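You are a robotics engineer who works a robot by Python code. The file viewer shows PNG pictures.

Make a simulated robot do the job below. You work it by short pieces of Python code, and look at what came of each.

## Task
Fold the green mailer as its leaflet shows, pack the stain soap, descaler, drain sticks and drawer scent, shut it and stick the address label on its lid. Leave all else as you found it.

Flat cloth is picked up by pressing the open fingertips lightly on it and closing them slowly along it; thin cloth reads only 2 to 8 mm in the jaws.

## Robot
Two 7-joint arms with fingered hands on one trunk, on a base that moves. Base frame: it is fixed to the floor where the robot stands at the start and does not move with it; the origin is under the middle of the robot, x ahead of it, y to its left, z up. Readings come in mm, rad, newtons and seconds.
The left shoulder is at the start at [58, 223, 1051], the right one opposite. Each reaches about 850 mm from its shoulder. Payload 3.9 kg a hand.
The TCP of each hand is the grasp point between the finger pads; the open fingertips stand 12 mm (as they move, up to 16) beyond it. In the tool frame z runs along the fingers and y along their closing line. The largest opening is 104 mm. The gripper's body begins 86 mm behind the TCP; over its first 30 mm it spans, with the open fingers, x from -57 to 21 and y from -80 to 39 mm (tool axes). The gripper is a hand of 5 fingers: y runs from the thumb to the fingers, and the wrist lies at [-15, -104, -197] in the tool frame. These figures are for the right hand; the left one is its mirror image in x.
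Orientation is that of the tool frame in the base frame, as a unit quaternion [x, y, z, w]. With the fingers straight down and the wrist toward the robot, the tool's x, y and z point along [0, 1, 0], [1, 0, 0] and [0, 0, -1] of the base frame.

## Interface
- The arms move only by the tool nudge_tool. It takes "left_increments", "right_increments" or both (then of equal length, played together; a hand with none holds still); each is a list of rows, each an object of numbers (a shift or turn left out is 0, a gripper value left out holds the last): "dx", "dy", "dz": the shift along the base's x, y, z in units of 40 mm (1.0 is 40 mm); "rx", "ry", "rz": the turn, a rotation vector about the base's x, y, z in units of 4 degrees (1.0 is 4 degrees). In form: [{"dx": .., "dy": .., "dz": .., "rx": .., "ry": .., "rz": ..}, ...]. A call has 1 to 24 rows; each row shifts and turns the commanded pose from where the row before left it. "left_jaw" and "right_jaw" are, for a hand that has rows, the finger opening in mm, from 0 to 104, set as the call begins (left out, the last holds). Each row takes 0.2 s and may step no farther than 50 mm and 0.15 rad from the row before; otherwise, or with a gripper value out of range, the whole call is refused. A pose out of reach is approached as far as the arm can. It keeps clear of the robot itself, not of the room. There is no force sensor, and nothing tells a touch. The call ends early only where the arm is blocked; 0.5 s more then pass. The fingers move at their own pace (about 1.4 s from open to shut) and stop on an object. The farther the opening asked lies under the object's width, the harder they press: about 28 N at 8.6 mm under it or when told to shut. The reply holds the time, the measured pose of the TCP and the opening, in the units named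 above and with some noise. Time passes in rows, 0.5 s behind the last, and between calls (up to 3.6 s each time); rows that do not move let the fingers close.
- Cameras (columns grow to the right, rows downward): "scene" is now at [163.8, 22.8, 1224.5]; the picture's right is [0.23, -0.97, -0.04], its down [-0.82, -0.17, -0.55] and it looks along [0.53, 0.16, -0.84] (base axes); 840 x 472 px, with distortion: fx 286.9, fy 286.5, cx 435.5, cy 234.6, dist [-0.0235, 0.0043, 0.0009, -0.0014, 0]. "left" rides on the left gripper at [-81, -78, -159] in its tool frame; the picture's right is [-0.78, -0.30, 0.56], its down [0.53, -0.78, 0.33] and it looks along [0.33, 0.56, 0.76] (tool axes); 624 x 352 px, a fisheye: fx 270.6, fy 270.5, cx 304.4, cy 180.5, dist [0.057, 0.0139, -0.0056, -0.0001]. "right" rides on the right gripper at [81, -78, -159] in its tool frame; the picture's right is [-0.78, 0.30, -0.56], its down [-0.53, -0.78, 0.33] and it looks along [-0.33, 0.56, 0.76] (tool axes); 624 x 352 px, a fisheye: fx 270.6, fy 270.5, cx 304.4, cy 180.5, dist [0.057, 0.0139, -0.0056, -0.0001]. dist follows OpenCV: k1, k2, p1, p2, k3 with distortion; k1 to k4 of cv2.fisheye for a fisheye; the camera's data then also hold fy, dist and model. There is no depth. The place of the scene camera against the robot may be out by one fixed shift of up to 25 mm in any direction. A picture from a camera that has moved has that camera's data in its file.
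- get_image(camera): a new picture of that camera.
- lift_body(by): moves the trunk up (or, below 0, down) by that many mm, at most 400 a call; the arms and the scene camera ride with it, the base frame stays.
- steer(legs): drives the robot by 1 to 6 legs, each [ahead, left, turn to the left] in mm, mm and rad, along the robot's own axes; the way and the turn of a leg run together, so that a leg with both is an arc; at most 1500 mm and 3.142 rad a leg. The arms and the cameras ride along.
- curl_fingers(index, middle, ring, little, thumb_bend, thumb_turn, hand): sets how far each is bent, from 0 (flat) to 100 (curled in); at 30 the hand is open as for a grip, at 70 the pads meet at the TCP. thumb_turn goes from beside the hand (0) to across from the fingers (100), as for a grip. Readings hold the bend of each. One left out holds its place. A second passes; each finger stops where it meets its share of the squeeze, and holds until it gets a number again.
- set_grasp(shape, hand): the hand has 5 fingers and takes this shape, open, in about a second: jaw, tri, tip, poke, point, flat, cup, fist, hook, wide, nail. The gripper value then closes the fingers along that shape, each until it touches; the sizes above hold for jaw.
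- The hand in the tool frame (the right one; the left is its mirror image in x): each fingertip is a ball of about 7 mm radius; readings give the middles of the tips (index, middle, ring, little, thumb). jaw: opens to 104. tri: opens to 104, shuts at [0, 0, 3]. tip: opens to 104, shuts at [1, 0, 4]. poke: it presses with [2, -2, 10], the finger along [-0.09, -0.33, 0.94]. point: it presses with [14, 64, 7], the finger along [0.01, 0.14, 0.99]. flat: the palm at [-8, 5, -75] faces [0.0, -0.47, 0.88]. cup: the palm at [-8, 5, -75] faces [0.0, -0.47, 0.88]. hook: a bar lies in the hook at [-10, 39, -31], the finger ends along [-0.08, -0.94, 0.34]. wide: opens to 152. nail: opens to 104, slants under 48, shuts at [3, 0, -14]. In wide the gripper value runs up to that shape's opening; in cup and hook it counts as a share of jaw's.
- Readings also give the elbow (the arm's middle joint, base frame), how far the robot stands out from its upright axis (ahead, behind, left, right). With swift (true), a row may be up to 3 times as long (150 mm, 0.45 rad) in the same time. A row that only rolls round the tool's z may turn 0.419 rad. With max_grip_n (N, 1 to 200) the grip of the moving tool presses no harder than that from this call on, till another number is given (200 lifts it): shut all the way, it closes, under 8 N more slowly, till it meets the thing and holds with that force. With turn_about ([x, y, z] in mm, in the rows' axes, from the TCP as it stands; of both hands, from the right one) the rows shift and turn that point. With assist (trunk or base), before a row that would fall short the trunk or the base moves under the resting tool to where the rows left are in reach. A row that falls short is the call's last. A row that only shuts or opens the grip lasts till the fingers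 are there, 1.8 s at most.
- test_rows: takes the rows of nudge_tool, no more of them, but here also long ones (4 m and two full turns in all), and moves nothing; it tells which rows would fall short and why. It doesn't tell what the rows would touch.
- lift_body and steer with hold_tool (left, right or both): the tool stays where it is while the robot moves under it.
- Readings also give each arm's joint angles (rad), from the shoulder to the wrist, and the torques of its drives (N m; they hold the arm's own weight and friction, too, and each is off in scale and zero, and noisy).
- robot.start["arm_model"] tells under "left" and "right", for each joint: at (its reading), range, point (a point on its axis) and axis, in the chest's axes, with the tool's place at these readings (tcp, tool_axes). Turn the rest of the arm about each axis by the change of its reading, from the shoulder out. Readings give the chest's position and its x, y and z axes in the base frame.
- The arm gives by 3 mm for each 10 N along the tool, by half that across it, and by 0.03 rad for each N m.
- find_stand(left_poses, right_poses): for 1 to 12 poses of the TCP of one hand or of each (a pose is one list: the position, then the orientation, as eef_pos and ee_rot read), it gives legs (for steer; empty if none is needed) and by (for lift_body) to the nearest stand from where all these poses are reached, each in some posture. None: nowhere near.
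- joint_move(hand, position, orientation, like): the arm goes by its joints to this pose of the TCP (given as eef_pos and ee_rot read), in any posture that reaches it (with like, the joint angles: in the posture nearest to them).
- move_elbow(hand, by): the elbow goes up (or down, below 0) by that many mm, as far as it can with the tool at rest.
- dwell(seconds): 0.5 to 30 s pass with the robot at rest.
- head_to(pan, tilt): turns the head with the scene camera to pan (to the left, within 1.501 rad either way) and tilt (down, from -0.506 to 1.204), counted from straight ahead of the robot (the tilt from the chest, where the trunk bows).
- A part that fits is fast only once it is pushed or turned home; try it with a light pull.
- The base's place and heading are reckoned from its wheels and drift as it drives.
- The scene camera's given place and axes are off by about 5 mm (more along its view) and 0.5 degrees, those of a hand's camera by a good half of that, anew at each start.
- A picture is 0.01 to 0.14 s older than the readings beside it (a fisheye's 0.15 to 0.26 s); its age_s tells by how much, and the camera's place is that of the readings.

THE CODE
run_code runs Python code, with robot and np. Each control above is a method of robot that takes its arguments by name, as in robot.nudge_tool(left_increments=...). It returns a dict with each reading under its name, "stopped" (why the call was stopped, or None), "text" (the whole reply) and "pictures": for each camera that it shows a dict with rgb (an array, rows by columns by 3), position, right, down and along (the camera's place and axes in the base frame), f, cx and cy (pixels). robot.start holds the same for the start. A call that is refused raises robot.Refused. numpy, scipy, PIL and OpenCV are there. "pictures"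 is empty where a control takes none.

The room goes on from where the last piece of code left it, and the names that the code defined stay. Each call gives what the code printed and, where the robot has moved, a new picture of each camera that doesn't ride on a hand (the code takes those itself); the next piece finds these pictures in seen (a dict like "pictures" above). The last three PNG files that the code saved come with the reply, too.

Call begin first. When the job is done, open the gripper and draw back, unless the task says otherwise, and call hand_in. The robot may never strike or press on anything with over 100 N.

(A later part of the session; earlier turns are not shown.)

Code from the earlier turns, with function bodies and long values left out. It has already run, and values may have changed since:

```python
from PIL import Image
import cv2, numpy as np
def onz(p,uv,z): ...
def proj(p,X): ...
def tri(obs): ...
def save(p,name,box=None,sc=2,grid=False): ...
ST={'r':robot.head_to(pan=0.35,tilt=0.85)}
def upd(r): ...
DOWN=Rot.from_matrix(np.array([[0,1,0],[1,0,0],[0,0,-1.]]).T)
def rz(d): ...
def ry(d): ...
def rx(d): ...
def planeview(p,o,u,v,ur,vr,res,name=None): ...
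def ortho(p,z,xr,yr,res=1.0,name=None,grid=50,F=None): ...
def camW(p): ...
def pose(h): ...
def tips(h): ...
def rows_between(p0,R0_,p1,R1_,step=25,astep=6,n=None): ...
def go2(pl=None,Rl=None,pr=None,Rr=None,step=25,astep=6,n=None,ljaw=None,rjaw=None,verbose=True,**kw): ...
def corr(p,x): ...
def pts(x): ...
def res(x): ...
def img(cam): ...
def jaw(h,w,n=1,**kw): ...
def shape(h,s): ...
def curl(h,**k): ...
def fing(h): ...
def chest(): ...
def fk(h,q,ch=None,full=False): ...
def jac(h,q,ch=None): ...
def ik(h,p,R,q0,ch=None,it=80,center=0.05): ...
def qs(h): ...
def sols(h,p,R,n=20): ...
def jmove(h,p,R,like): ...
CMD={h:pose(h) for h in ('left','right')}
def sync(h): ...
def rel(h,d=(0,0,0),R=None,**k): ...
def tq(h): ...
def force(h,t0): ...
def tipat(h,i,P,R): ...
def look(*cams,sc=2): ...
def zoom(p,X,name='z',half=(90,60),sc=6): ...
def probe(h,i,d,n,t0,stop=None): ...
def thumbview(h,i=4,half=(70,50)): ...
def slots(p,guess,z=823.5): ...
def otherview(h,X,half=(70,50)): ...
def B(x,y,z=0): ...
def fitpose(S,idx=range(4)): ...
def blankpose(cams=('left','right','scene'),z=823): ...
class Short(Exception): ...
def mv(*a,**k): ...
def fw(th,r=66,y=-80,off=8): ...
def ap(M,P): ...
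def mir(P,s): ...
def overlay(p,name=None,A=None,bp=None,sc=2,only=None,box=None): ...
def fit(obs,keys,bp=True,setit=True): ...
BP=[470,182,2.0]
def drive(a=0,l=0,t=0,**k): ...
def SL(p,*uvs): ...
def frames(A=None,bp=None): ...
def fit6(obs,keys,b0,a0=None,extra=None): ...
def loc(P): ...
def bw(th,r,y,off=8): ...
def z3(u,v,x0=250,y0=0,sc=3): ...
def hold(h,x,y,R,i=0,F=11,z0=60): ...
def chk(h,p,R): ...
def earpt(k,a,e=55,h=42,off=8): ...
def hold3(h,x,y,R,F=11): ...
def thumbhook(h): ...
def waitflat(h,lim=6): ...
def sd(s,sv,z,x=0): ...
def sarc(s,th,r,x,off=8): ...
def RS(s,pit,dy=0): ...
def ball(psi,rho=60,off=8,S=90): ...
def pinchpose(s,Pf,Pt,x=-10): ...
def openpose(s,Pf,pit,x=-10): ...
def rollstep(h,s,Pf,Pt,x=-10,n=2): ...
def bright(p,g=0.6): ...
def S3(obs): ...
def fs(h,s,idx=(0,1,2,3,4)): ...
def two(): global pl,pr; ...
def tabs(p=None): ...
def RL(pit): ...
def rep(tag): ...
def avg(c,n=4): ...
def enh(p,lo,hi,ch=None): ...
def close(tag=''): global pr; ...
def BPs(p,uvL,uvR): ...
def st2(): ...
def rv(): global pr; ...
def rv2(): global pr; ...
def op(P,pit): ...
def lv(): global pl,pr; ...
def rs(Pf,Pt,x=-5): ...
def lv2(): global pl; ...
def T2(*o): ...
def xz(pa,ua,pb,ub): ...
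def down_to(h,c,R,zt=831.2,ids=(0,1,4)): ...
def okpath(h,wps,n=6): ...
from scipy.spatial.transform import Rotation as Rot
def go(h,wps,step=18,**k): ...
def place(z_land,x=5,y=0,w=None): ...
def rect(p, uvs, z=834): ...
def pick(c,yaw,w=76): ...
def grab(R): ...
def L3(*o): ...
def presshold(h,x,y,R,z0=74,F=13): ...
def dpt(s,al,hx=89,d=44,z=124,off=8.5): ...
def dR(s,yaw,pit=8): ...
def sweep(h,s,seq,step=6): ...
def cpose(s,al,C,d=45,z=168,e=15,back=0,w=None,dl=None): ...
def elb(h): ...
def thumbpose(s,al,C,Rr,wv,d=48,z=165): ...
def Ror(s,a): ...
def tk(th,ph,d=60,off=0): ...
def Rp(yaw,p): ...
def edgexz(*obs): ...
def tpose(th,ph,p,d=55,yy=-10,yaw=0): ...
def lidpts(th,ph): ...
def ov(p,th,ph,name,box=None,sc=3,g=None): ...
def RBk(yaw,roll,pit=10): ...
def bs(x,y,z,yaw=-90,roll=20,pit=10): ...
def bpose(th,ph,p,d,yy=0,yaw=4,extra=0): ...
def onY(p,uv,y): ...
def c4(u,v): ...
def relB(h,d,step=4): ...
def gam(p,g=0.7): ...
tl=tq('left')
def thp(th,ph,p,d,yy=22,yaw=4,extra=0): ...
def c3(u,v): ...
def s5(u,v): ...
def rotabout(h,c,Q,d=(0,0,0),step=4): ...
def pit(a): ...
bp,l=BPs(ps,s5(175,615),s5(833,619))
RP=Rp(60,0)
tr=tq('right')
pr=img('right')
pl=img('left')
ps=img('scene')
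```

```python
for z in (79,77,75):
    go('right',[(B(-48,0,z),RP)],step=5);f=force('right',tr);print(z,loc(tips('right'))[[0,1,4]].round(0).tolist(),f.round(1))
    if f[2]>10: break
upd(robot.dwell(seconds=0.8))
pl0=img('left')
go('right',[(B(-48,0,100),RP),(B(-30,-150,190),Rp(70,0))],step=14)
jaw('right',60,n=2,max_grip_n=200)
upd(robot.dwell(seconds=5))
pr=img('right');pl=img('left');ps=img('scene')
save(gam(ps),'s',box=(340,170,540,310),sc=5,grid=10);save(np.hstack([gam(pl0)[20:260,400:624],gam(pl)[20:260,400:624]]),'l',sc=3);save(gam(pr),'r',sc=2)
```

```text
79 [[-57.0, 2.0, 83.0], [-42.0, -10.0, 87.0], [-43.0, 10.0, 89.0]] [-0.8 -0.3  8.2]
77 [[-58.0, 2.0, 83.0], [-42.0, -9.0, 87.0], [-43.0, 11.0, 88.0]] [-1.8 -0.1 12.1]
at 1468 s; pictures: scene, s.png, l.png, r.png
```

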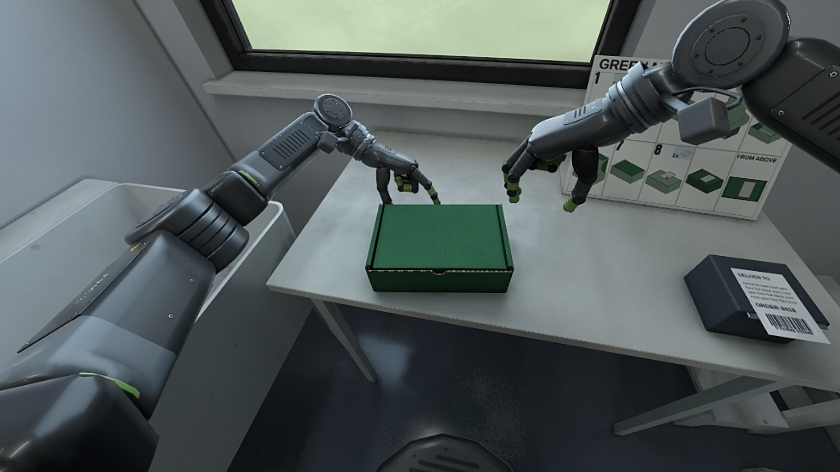

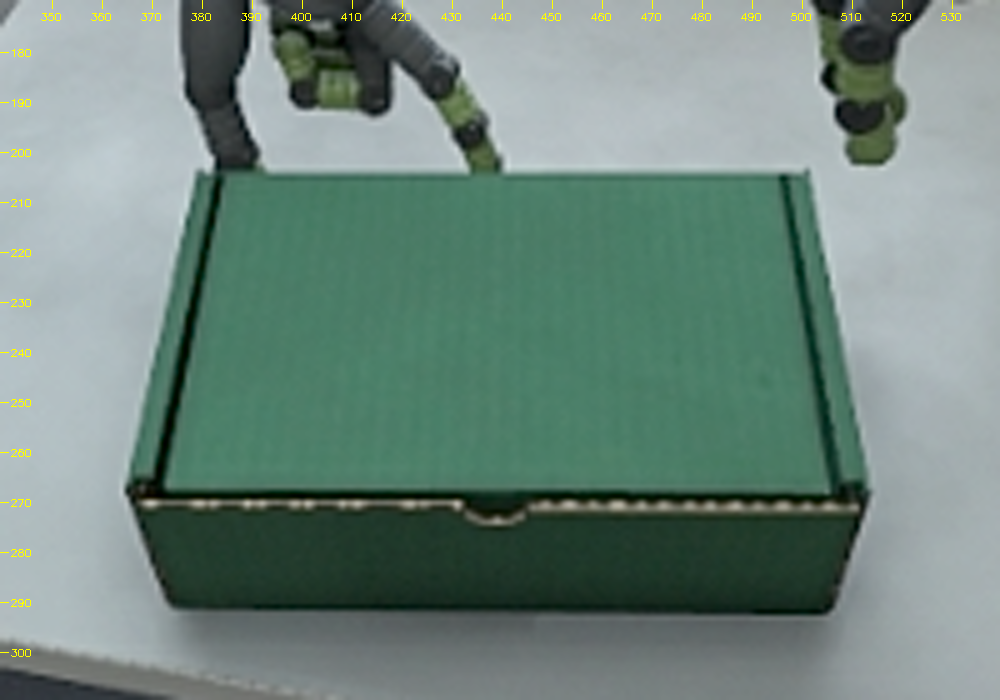

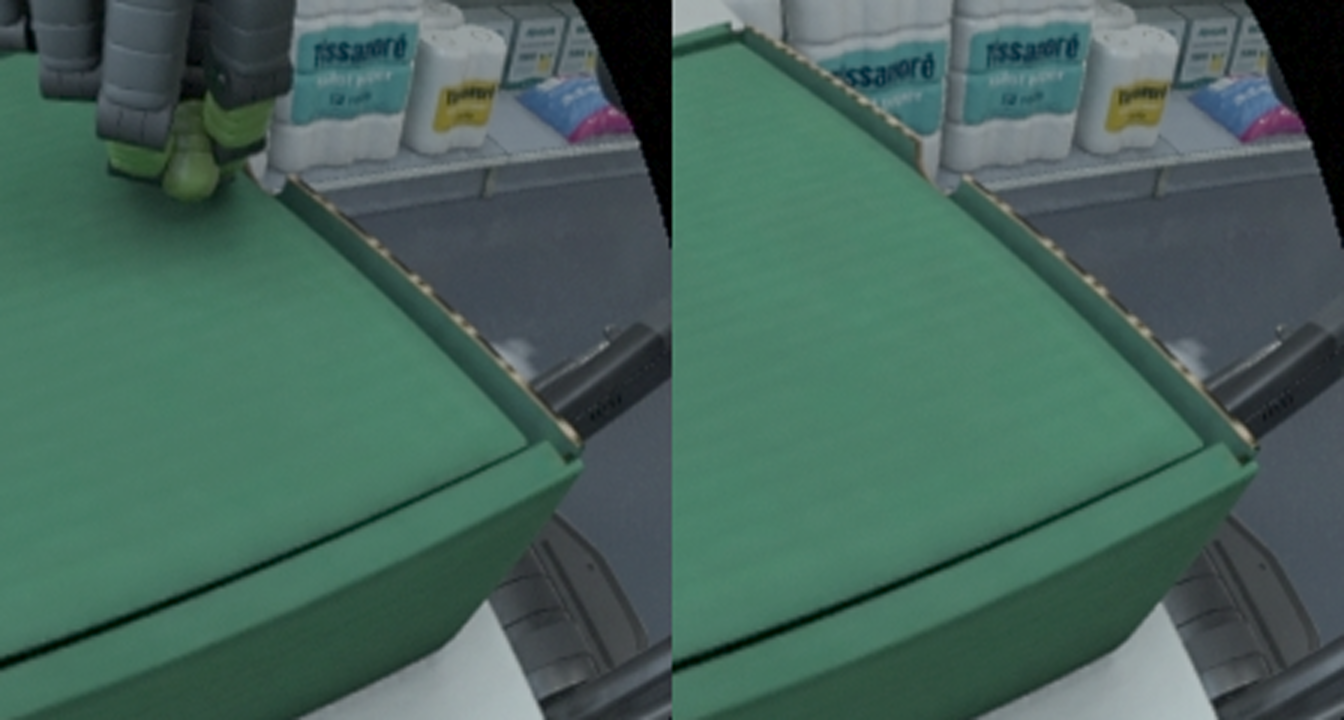

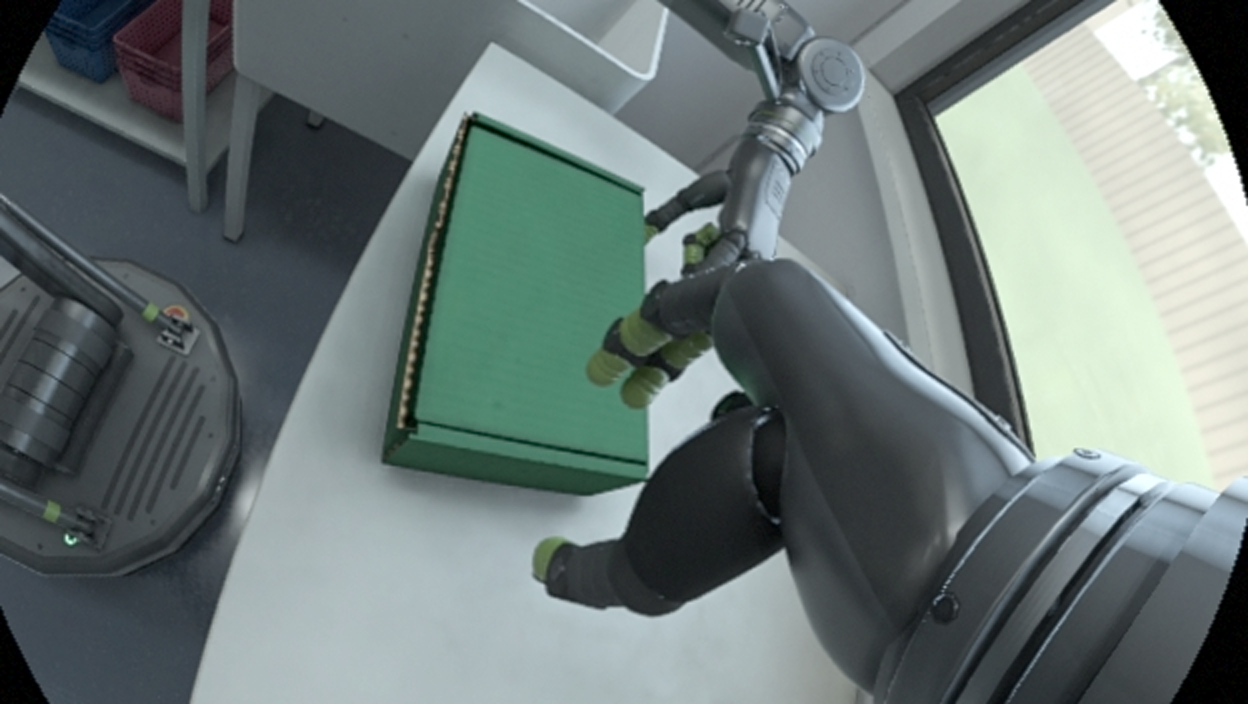

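```python
wp=[bs(108,30,100,-85,14),bs(100,130,150,-78,4),(B(0,280,200),Rp(-80,12))]
print(okpath('left',wp));go('left',wp,step=18)
upd(robot.head_to(pan=-0.6,tilt=0.6))
ps=img('scene');save(ps,'s',sc=2)
```

```text
(np.True_, np.float64(0.0), np.float64(0.47))
at 1474 s; pictures: scene, s.png
```

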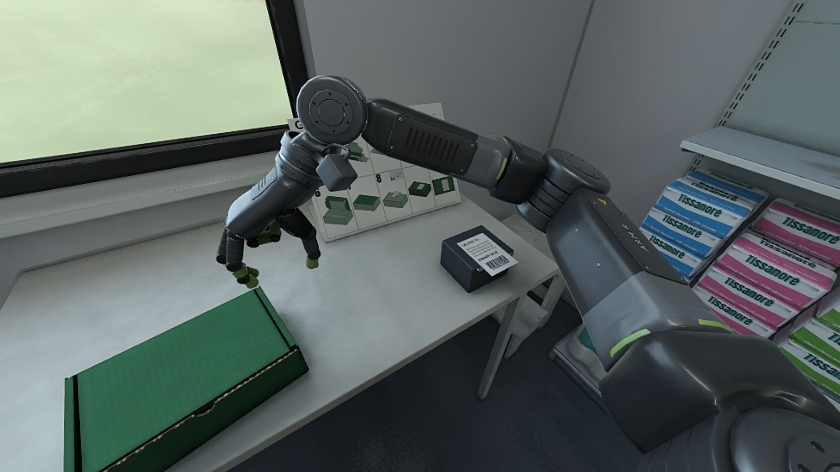

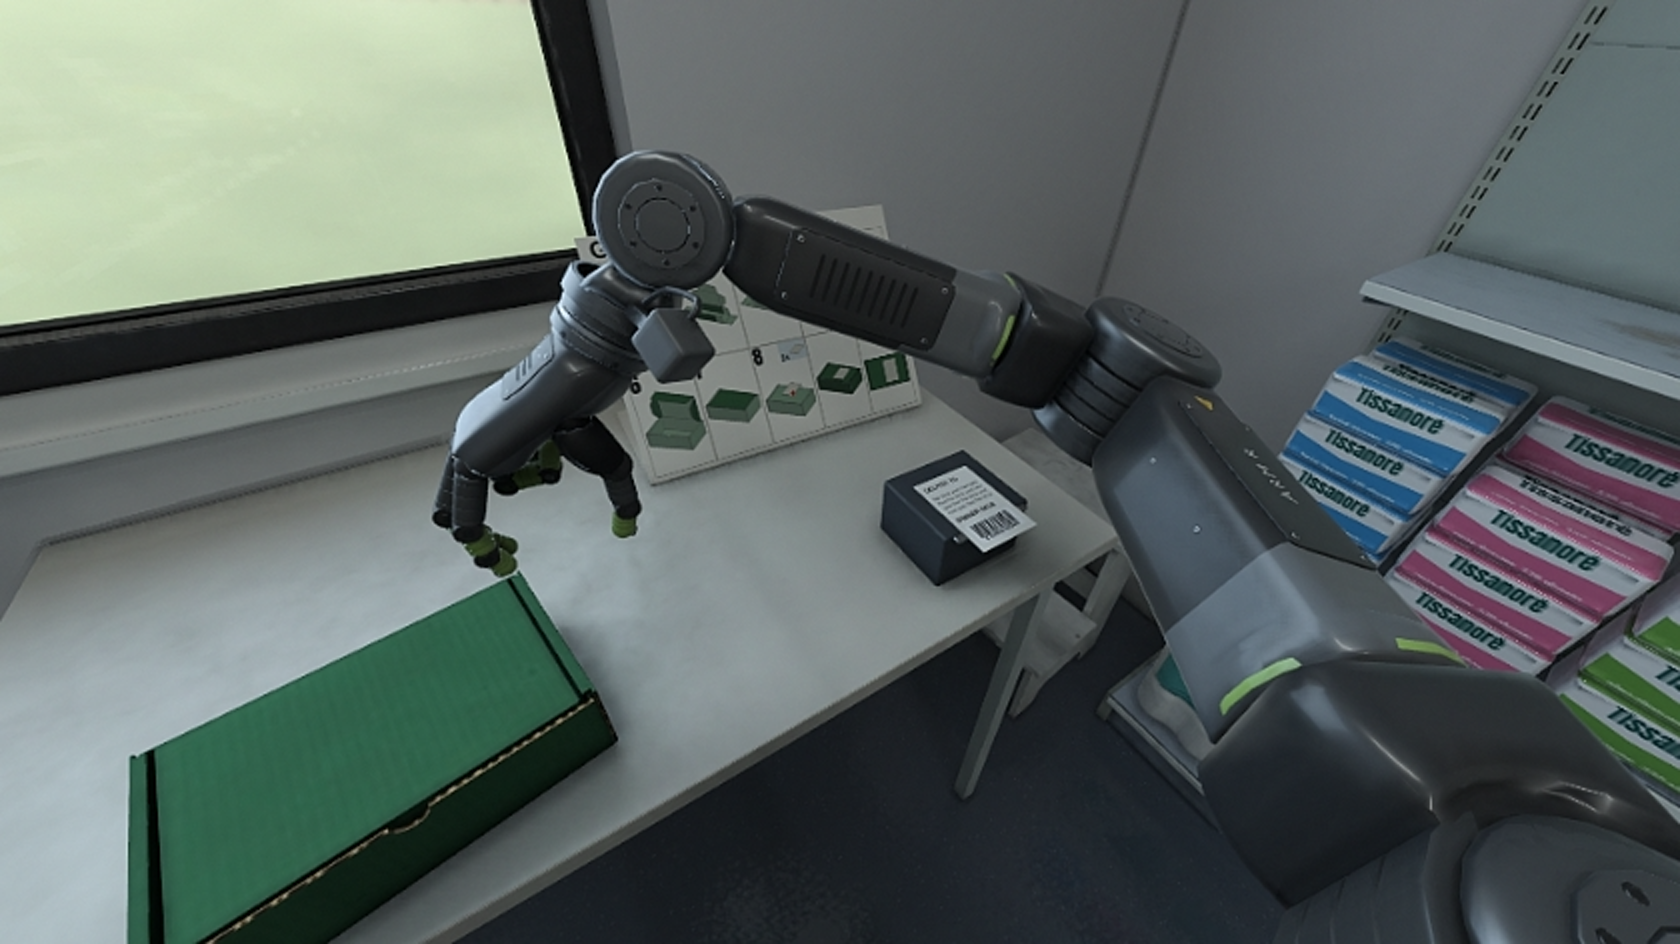

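```python
jaw('right',10,n=3)
RW=lambda yaw,p: rz(yaw)*ry(-p)*DOWN
wp=[(np.array([540,-200,1030]),RW(35,5)),(np.array([640,-430,990]),RW(0,10)),(np.array([660,-450,935]),RW(-5,10))]
print(okpath('right',wp));go('right',wp,step=20);print(elb('right'))
upd(robot.dwell(seconds=0.5))
pr=avg('right',4);save(gam(pr,0.8),'r',sc=2)
```

```text
(np.True_, np.float64(0.0), np.float64(0.72))
[ 216. -440. 1085.]
at 1483 s; pictures: scene, r.png
```

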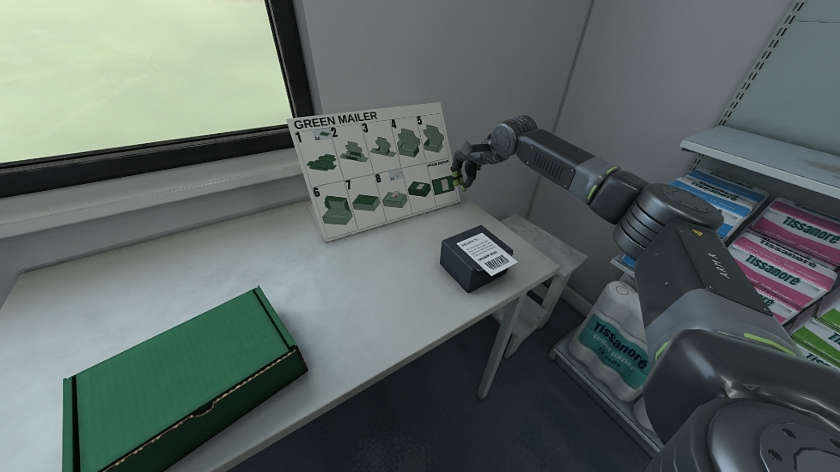

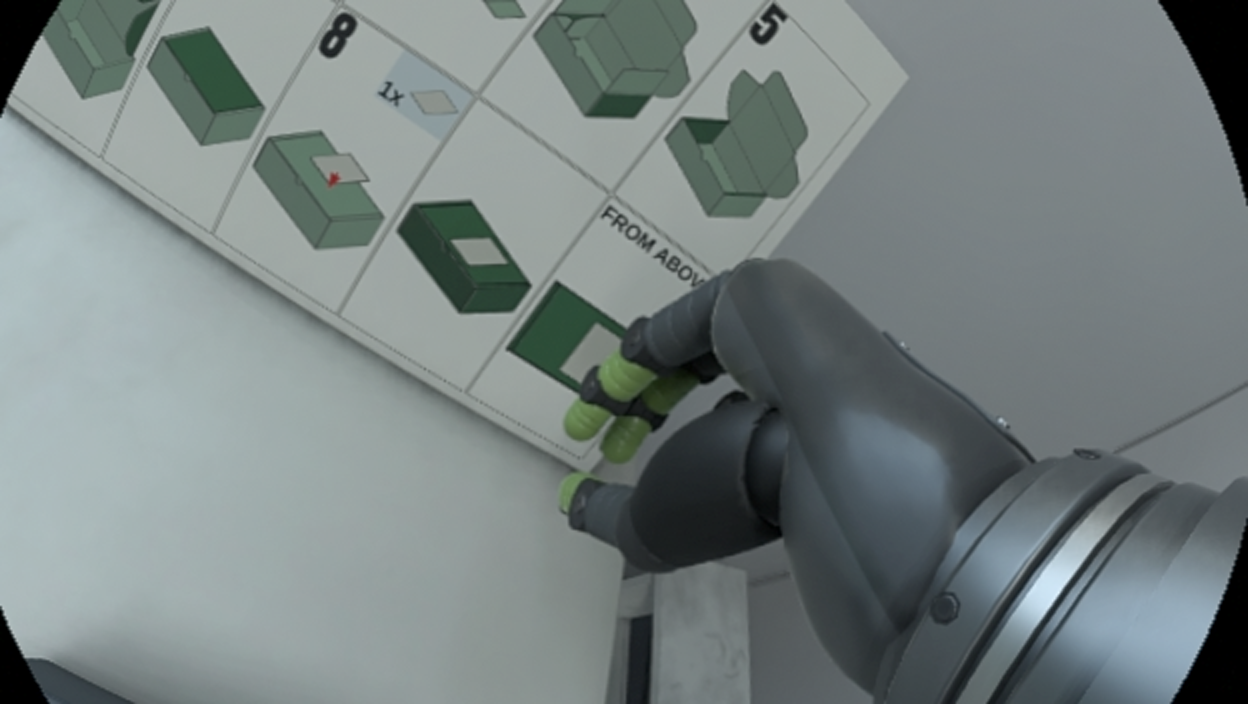

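```python
go('right',[(np.array([655,-525,935]),RW(-18,10))],step=15);print(elb('right'))
upd(robot.dwell(seconds=0.5))
pr=avg('right',5);save(gam(pr,0.8),'r',sc=2)
# rectify onto the leaflet plane
o=np.array([738,-200,826.]);up=np.array([137,0,262.]);up/=np.linalg.norm(up);rt=np.array([0,-1.,0])
U,V=np.meshgrid(np.arange(50,340,0.25),np.arange(150,-10,-0.25))
X=o+U[...,None]*rt+V[...,None]*up
uv=proj(pr,X.reshape(-1,3)).reshape(U.shape+(2,)).astype(np.float32)
Image.fromarray(cv2.remap(gam(pr,0.8),uv[...,0],uv[...,1],cv2.INTER_CUBIC)).save('rect.png')
```

```text
[ 221. -436. 1089.]
at 1485 s; pictures: scene, r.png, rect.png
```

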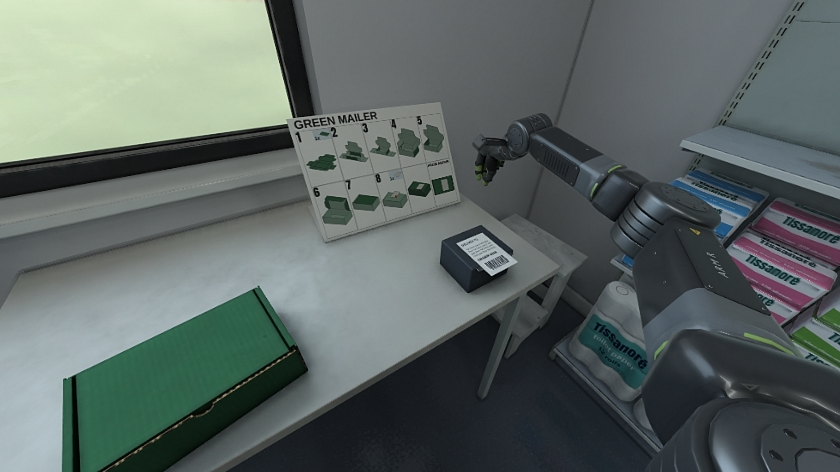

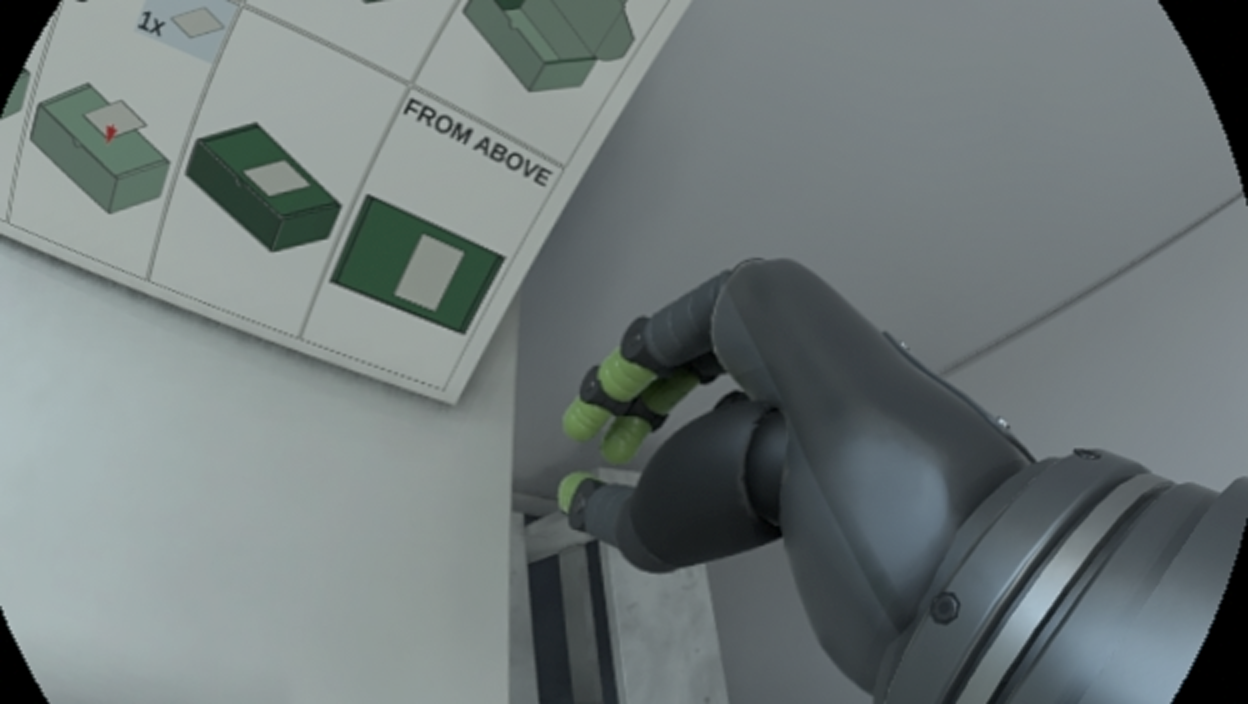

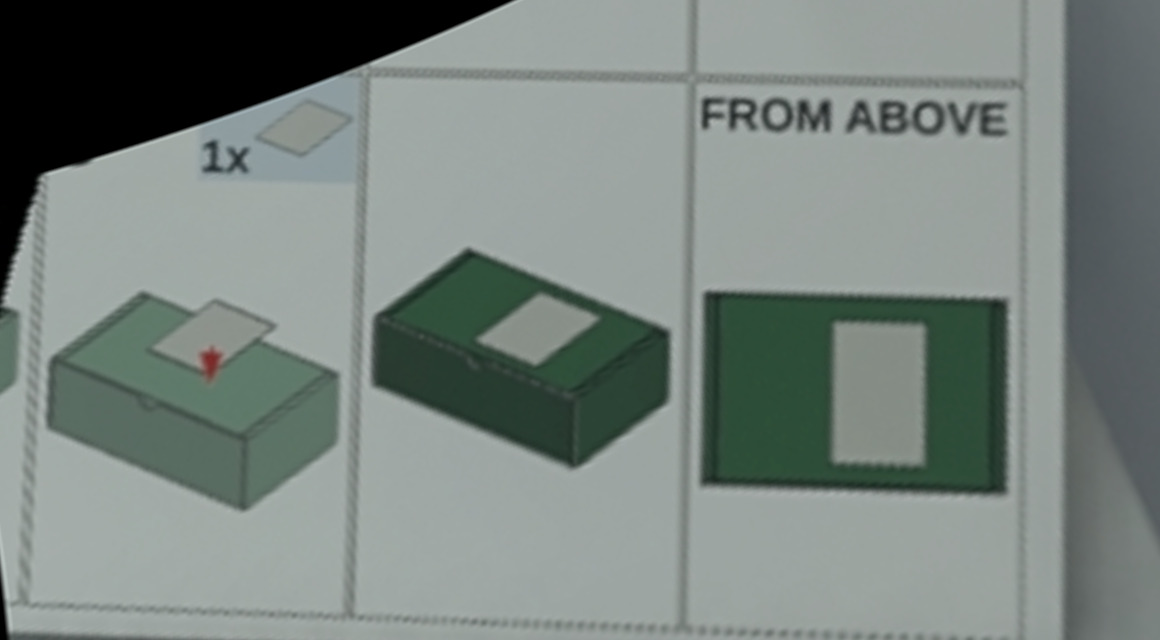

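```python
wp=[(np.array([640,-480,1000]),RW(-10,10)),(np.array([470,-440,1010]),RW(0,0))]
print(okpath('right',wp));go('right',wp,step=20);print(elb('right'))
upd(robot.dwell(seconds=0.5))
pr1=avg('right',3);save(gam(pr1,0.8),'r1',sc=2)
upd(robot.head_to(pan=-0.8,tilt=0.65));ps=avg('scene',3);save(gam(ps,0.8),'s',box=(340,170,520,300),sc=6,grid=10)
```

```text
(np.True_, np.float64(0.0), np.float64(0.75))
[  75. -485. 1118.]
at 1490 s; pictures: scene, r1.png, s.png
```

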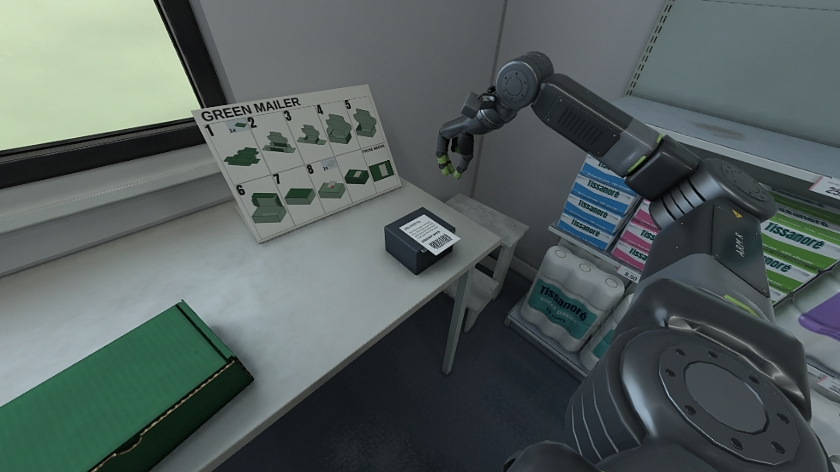

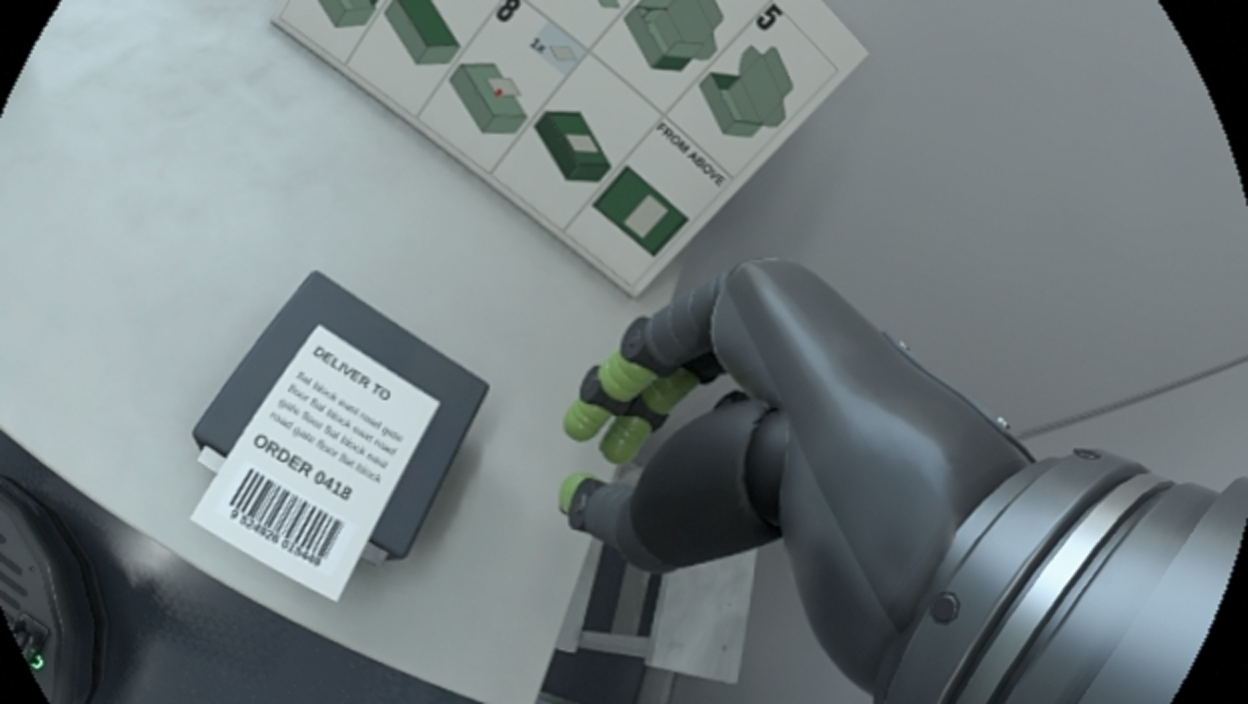

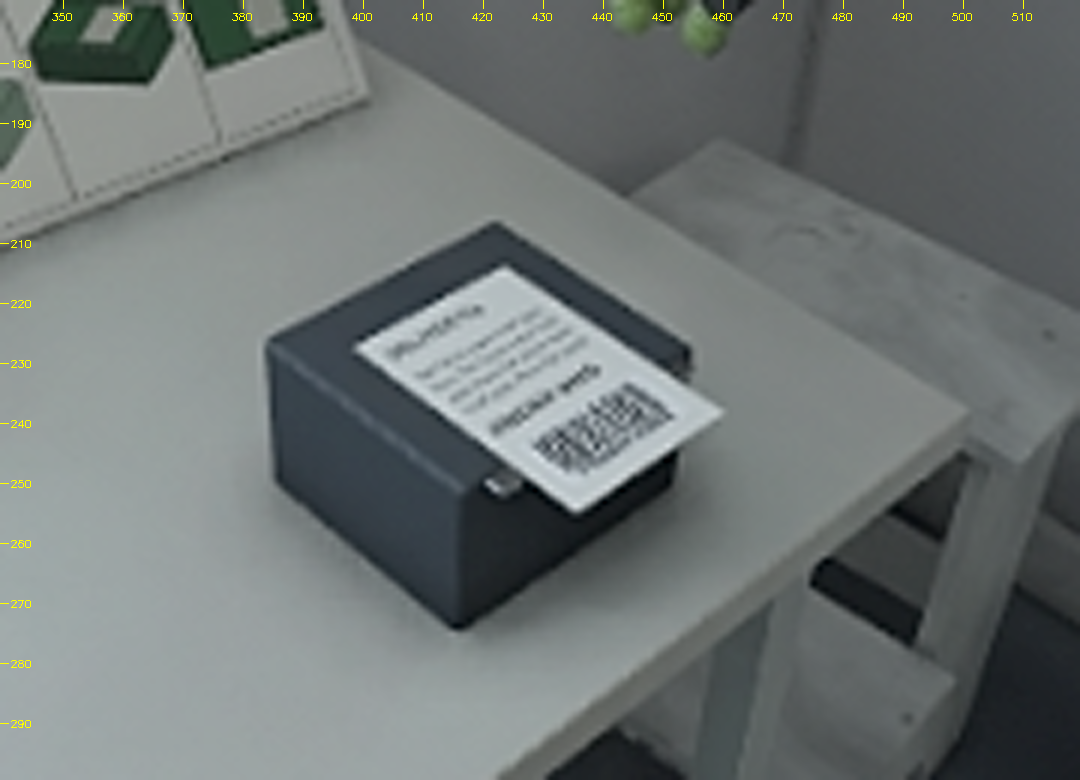

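```python
def s6(u,v): return (340+u/6-.42,170+v/6-.42)
def h2(u,v): return (u/2-.25,v/2-.25)
LC=[]
for nm,a,b in [('FL',(354,347),(320,324)),('FR',(505,266),(440,404)),('NR',(725,411),(337,601)),('NL',(579,514),(191,518)),('prNL',(462,495),(193,435)),('bar',(500,494),(199,459)),('prNR',(693,350),(405,557))]:
    r=tri([(ps,s6(*a)),(pr1,h2(*b))]);print(nm,r[0].round(1),r[1]);LC.append(r[0])
LC=np.array(LC[:4]);print([np.linalg.norm(LC[i]-LC[(i+1)%4]).round(1) for i in range(4)])
```

```text
FL [ 508.4 -318.   888.7] [2.3, 2.3]
FR [ 508.  -395.4  888.7] [2.8, 2.8]
NR [ 392.2 -394.6  891.9] [2.8, 2.8]
NL [ 392.  -318.6  889.9] [2.4, 2.4]
prNL [ 425.5 -297.5  886.9] [3.3, 3.3]
bar [ 417.2 -306.7  887.9] [2.8, 2.8]
prNR [ 426.4 -415.9  887.1] [2.5, 2.5]
[np.float64(77.4), np.float64(115.8), np.float64(76.0), np.float64(116.5)]
at 1490 s; pictures: none, as the robot has not moved
```

```python
jaw('right',34,n=2)
wp=[(np.array([410,-400,1010]),RW(0,40)),(np.array([350,-360,965]),RW(0,75)),(np.array([348,-356,892]),RW(0,86))]
print(okpath('right',wp+[(np.array([400,-356,890]),RW(0,86))]));chk('right',*wp[-1])
go('right',wp,step=16);print(elb('right'),qs('right'),tips('right').round(0))
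upd(robot.dwell(seconds=0.5))
pr=avg('right',2);save(gam(pr,0.8),'r',sc=2)
ps=avg('scene',2);save(gam(ps,0.8),'s',box=(360,180,600,360),sc=4,grid=10)
```

```text
(np.True_, np.float64(0.0), np.float64(0.02))
ik [ 2.41  2.57 -2.57  1.99  0.55  0.87  0.12] e 105.3 m 0.0 elbow [-137. -346.  915.] wrist [ 151. -417.  853.]
[  86. -481. 1079.] [ 1.33   1.477 -2.573  1.967  1.491  1.913 -0.482] [[ 351. -346.  916.]
 [ 352. -364.  915.]
 [ 290. -380.  889.]
 [ 284. -392.  889.]
 [ 347. -356.  867.]]
at 1497 s; pictures: scene, r.png, s.png
```

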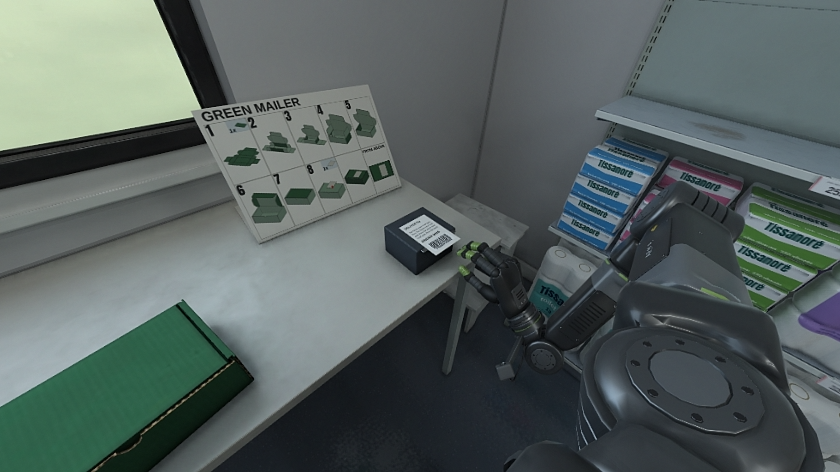

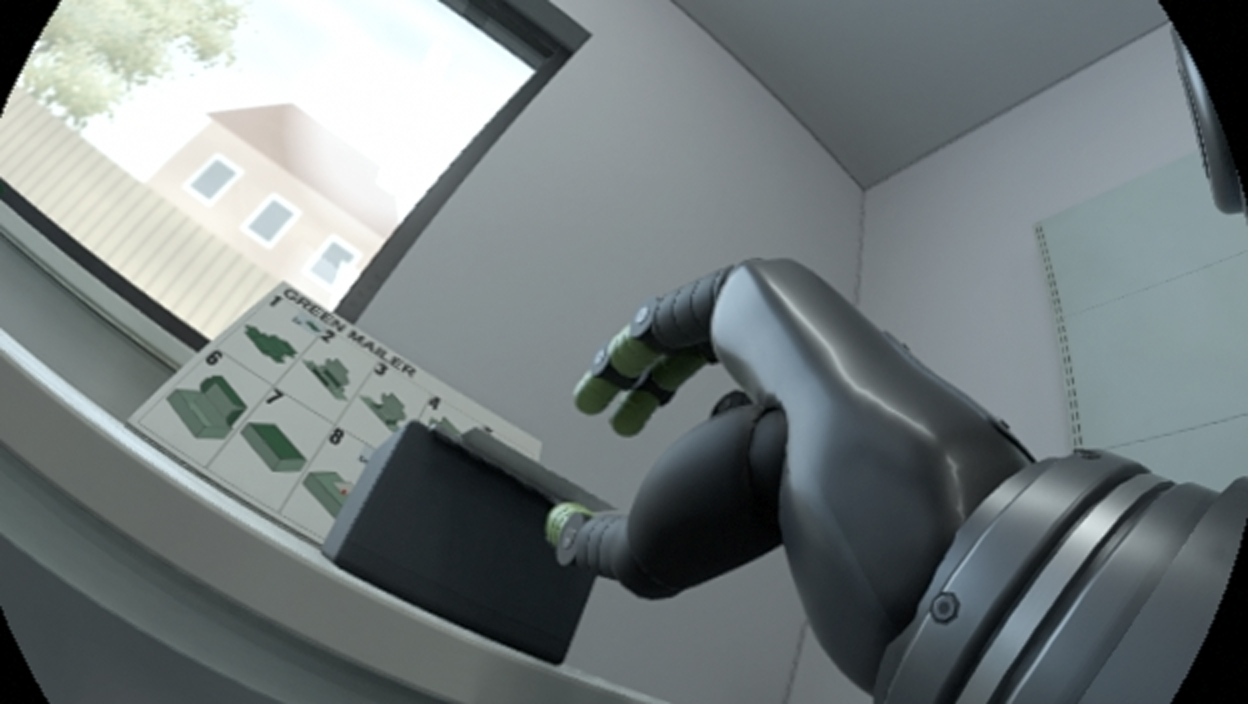

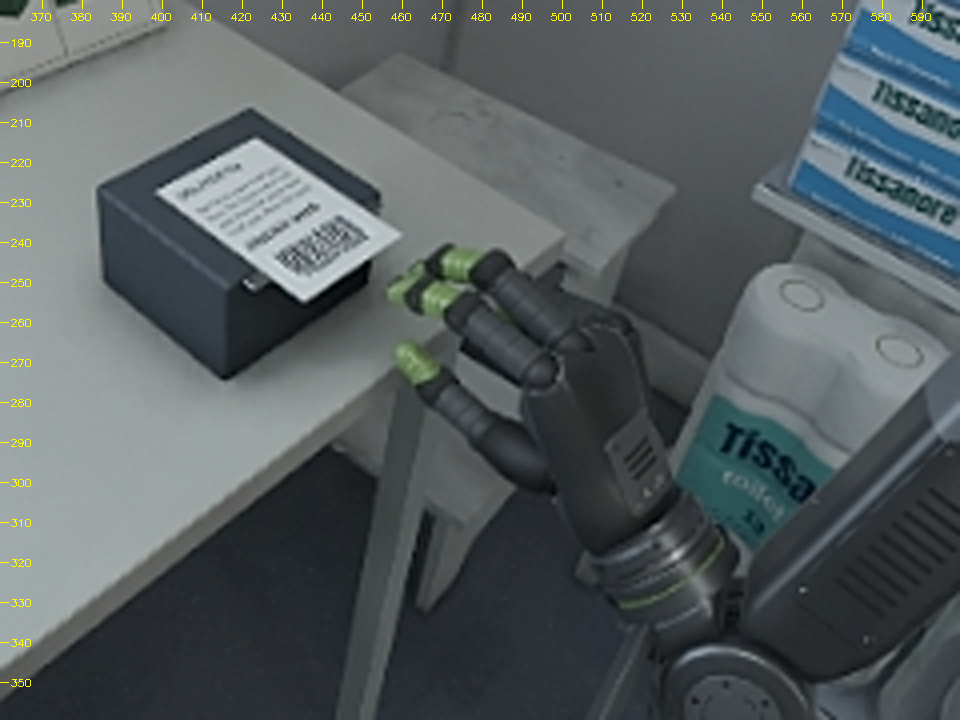

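```python
print('NL',tri([(pr,h2(478,427)),(pr1,h2(191,518))]),'NR',tri([(pr,h2(611,511)),(pr1,h2(337,601))]))
print([j['range'] for j in robot.start['arm_model']['right']['joints']] if 'joints' in robot.start['arm_model']['right'] else robot.start['arm_model']['right'])
def trace(h,wps,q=None,n=6):
    p0,R0=CMD[h];q=qs(h) if q is None else q
    for p,R in wps:
        worst=0
        for t in np.linspace(0,1,n+1)[1:]:
            Rt=Rot.from_rotvec((R*R0.inv()).as_rotvec()*t)*R0;q,e,m,PP=ik(h,p0+(np.array(p,float)-p0)*t,Rt,q);worst=max(worst,e)
        p0,R0=np.array(p,float),R;print(np.round(p),q.round(2),round(worst,1),round(m,2),PP[3].round(0),PP[5].round(0))
carry=[(np.array([400,-356,890]),RW(0,86)),(np.array([390,-356,930]),RW(0,82)),(np.array([400,-300,1000]),RW(5,75)),(np.array([430,-100,1000]),RW(10,72)),(B(-50,-19,170),Rp(0,70)),(B(-50,-19,112),Rp(0,68))]
trace('right',carry)
```

```text
NL (array([ 390.089, -319.956,  892.428]), [0.4, 0.4]) NR (array([ 391.48 , -393.951,  891.283]), [2.8, 2.8])
{'at': [1.6078, 1.70571, -0.45937, 2.25636, -1.2781, 1.76976, -2.50751], 'range': [[-1.15192, 2.96706], [-0.40143, 2.56563], [-2.56563, 2.56563], [0.03491, 2.51327], [-2.86234, 2.86234], [-2.00713, 2.00713], [-3.00197, 3.00197]], 'point': [[40.1, -153.1, 0.7], [40.1, -222.6, 0.7], [26.9, -320.0, 0.3], [4.1, -548.4, 17.5], [45.8, -508.2, 97.6], [128.0, -388.6, 243.3], [167.9, -388.7, 205.5]], 'axis': [[-0.0001, -1.0, 0.0005], [0.0368, -0.0005, -0.9993], [-0.1345, -0.9909, -0.0045], [-0.9039, 0.1208, 0.4103], [0.3995, 0.5814, 0.7088], [-0.4072, 0.8052, -0.4311], [0.7262, -0.0008, -0.6874]], 'slides': [False, False, False, False, False, False, False], 'tcp': [263.8, -373.8, 66.1], 'tool_axes': [[0.0001, 1.0, -0.001], [0.9861, 0.0001, 0.1663], [0.1663, -0.001, -0.9861]]}
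[ 400 -356  890] [-0.44  1.34 -0.45  1.89  1.38  1.5  -0.41] 0.0 0.51 [  25. -475. 1028.] [ 196. -371.  800.]
[ 390 -356  930] [ 0.18  1.63 -1.2   2.07  1.57  1.63 -0.45] 0.0 0.38 [  59. -485. 1107.] [ 180. -371.  854.]
[ 400 -300 1000] [ 0.58  1.82 -1.38  2.38  1.69  1.32 -0.53] 0.0 0.13 [  26. -479. 1164.] [ 185. -334.  950.]
[ 430 -100 1000] [ 0.28  1.03 -0.84  2.51  2.06  1.02 -1.54] 28.5 0.0 [  97. -431.  932.] [ 226. -157.  951.]
[441. 137. 992.] [ 0.49  0.11 -1.18  2.17  1.97  1.16 -2.1 ] 15.9 0.34 [ 183. -175.  807.] [226.  83. 961.]
[441. 137. 934.] [ 0.33  0.13 -1.13  2.08  1.84  1.02 -1.97] 0.0 0.44 [ 134. -180.  790.] [225.  83. 911.]
at 1497 s; pictures: none, as the robot has not moved
```

```python
carry=[(np.array([400,-356,890]),RW(0,86)),(np.array([395,-356,930]),RW(0,82)),(np.array([450,-330,1010]),RW(5,75)),(np.array([520,-150,1010]),RW(10,72)),(np.array([500,40,1010]),RW(10,72)),(B(-50,-19,170),Rp(0,70)),(B(-50,-19,112),Rp(0,68))]
trace('right',carry)
go('right',[(np.array([375,-356,892]),RW(0,86)),(np.array([400,-356,891.5]),RW(0,86))],step=8)
print(tips('right').round(0)[[0,1,4]].tolist(),elb('right'),qs('right'))
pr=img('right');save(gam(pr,0.6),'r0',box=(180,130,400,340),sc=4)
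jaw('right',16,n=3,max_grip_n=12)
print(tips('right').round(0)[[0,1,4]].tolist())
pr=img('right');save(gam(pr,0.6),'r',box=(180,130,400,340),sc=4)
ps=img('scene');save(gam(ps,0.8),'s',box=(370,190,520,310),sc=6,grid=10)
```

```text
[ 400 -356  890] [-0.44  1.34 -0.45  1.89  1.38  1.5  -0.41] 0.0 0.51 [  25. -475. 1028.] [ 196. -371.  800.]
[ 395 -356  930] [ 0.16  1.62 -1.16  2.07  1.57  1.61 -0.45] 0.0 0.39 [  60. -485. 1105.] [ 185. -371.  854.]
[ 450 -330 1010] [ 0.61  1.78 -1.24  2.23  1.77  1.17 -0.44] 0.0 0.28 [  33. -481. 1154.] [ 235. -364.  960.]
[ 520 -150 1010] [ 0.6   1.16 -0.91  2.31  2.19  0.9  -1.27] 0.0 0.2 [ 133. -451.  986.] [ 306. -203.  972.]
[ 500   40 1010] [ 0.65  0.45 -1.06  2.26  2.19  1.1  -1.91] 0.0 0.26 [ 217. -284.  854.] [286. -13. 972.]
[441. 137. 992.] [ 0.49  0.11 -1.18  2.17  1.97  1.16 -2.1 ] 0.0 0.34 [ 183. -175.  807.] [226.  83. 961.]
[441. 137. 934.] [ 0.33  0.13 -1.13  2.08  1.84  1.02 -1.97] 0.0 0.44 [ 134. -180.  790.] [225.  83. 911.]
[[404.0, -346.0, 914.0], [405.0, -363.0, 914.0], [400.0, -355.0, 866.0]] [ 101. -482. 1067.] [ 1.127  1.426 -2.225  1.887  1.567  1.785 -0.445]
[[403.0, -347.0, 905.0], [403.0, -366.0, 906.0], [400.0, -356.0, 875.0]]
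at 1500 s; pictures: scene, r0.png, r.png, s.png
```

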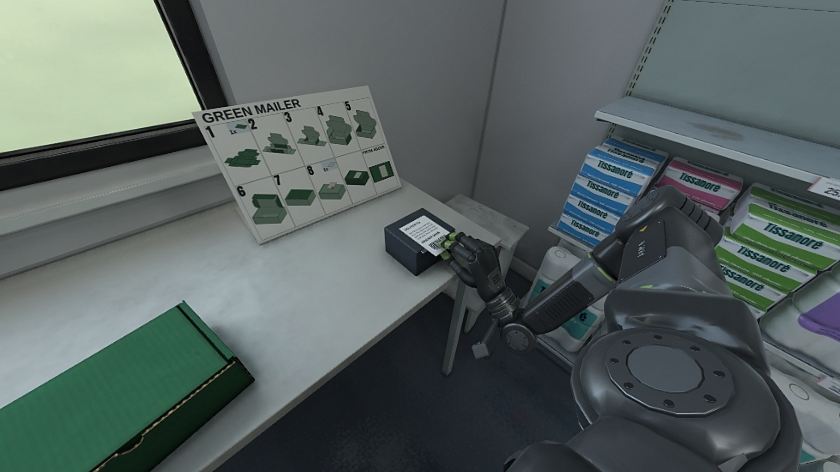

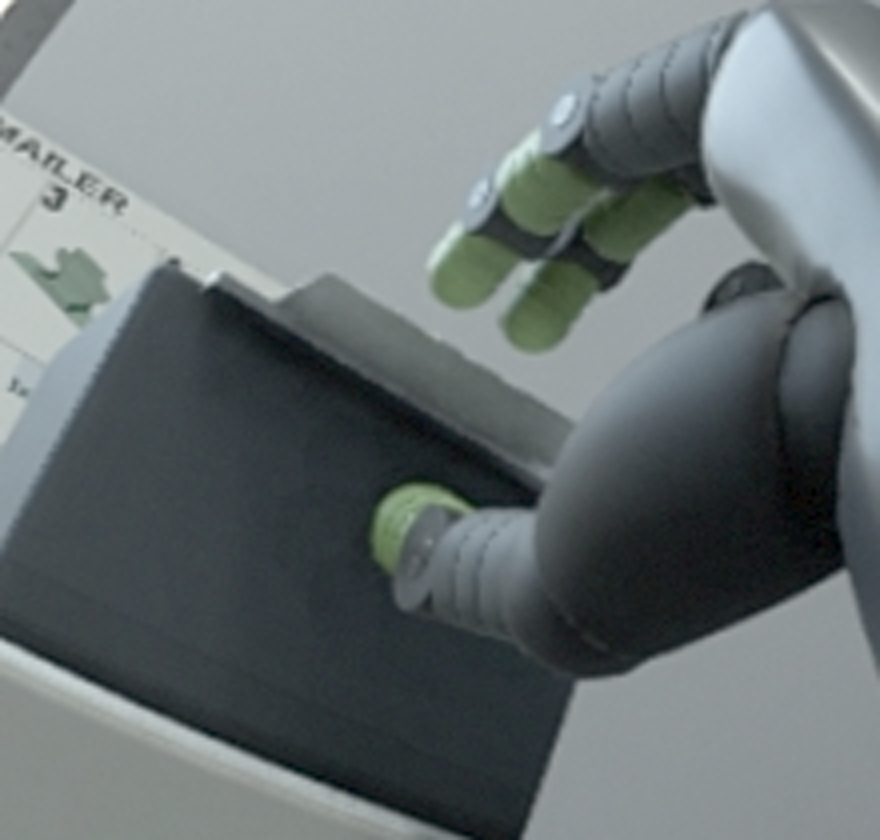

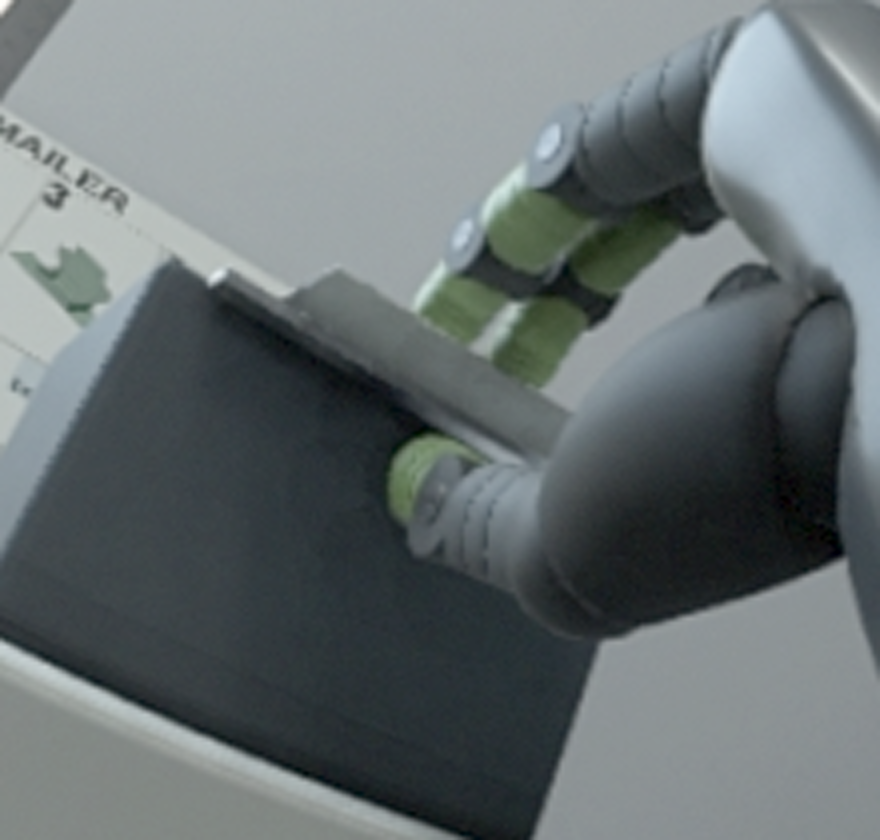

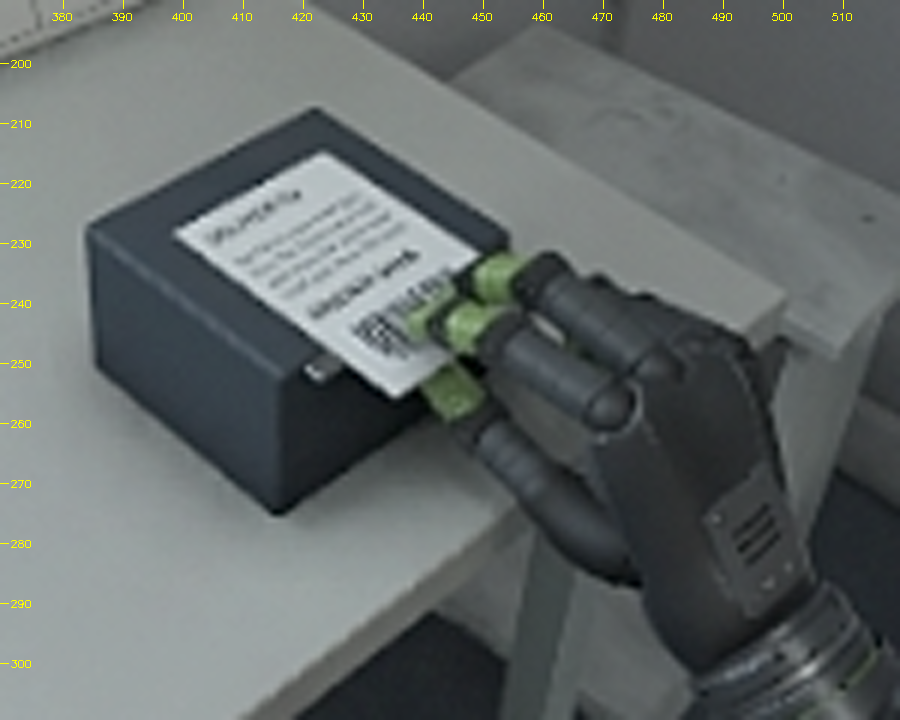

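```python
go('right',[(np.array([401.5,-356,891.5]),RW(0,90))],step=5)
jaw('right',0,n=5,max_grip_n=12);upd(robot.dwell(seconds=0.5))
print(tips('right').round(1)[[0,1,4]].tolist(),ST['r']['right_grip_width']);tr=tq('right')
ps0=img('scene');pr0=img('right')
go('right',[(np.array([400.5,-356,897.5]),RW(0,90))],step=3);print(force('right',tr).round(1))
pr=img('right');ps=img('scene')
save(np.hstack([gam(pr0,0.6)[150:330,190:380],gam(pr,0.6)[150:330,190:380]]),'r',sc=4)
save(np.hstack([gam(ps0,0.8)[195:290,375:485],gam(ps,0.8)[195:290,375:485]]),'s',sc=6)
```

```text
[[403.5, -346.2, 900.5], [403.7, -364.9, 901.0], [401.6, -355.5, 889.7]] 0.1
[-0.5  1.4 -4.5]
at 1504 s; pictures: scene, r.png, s.png
```

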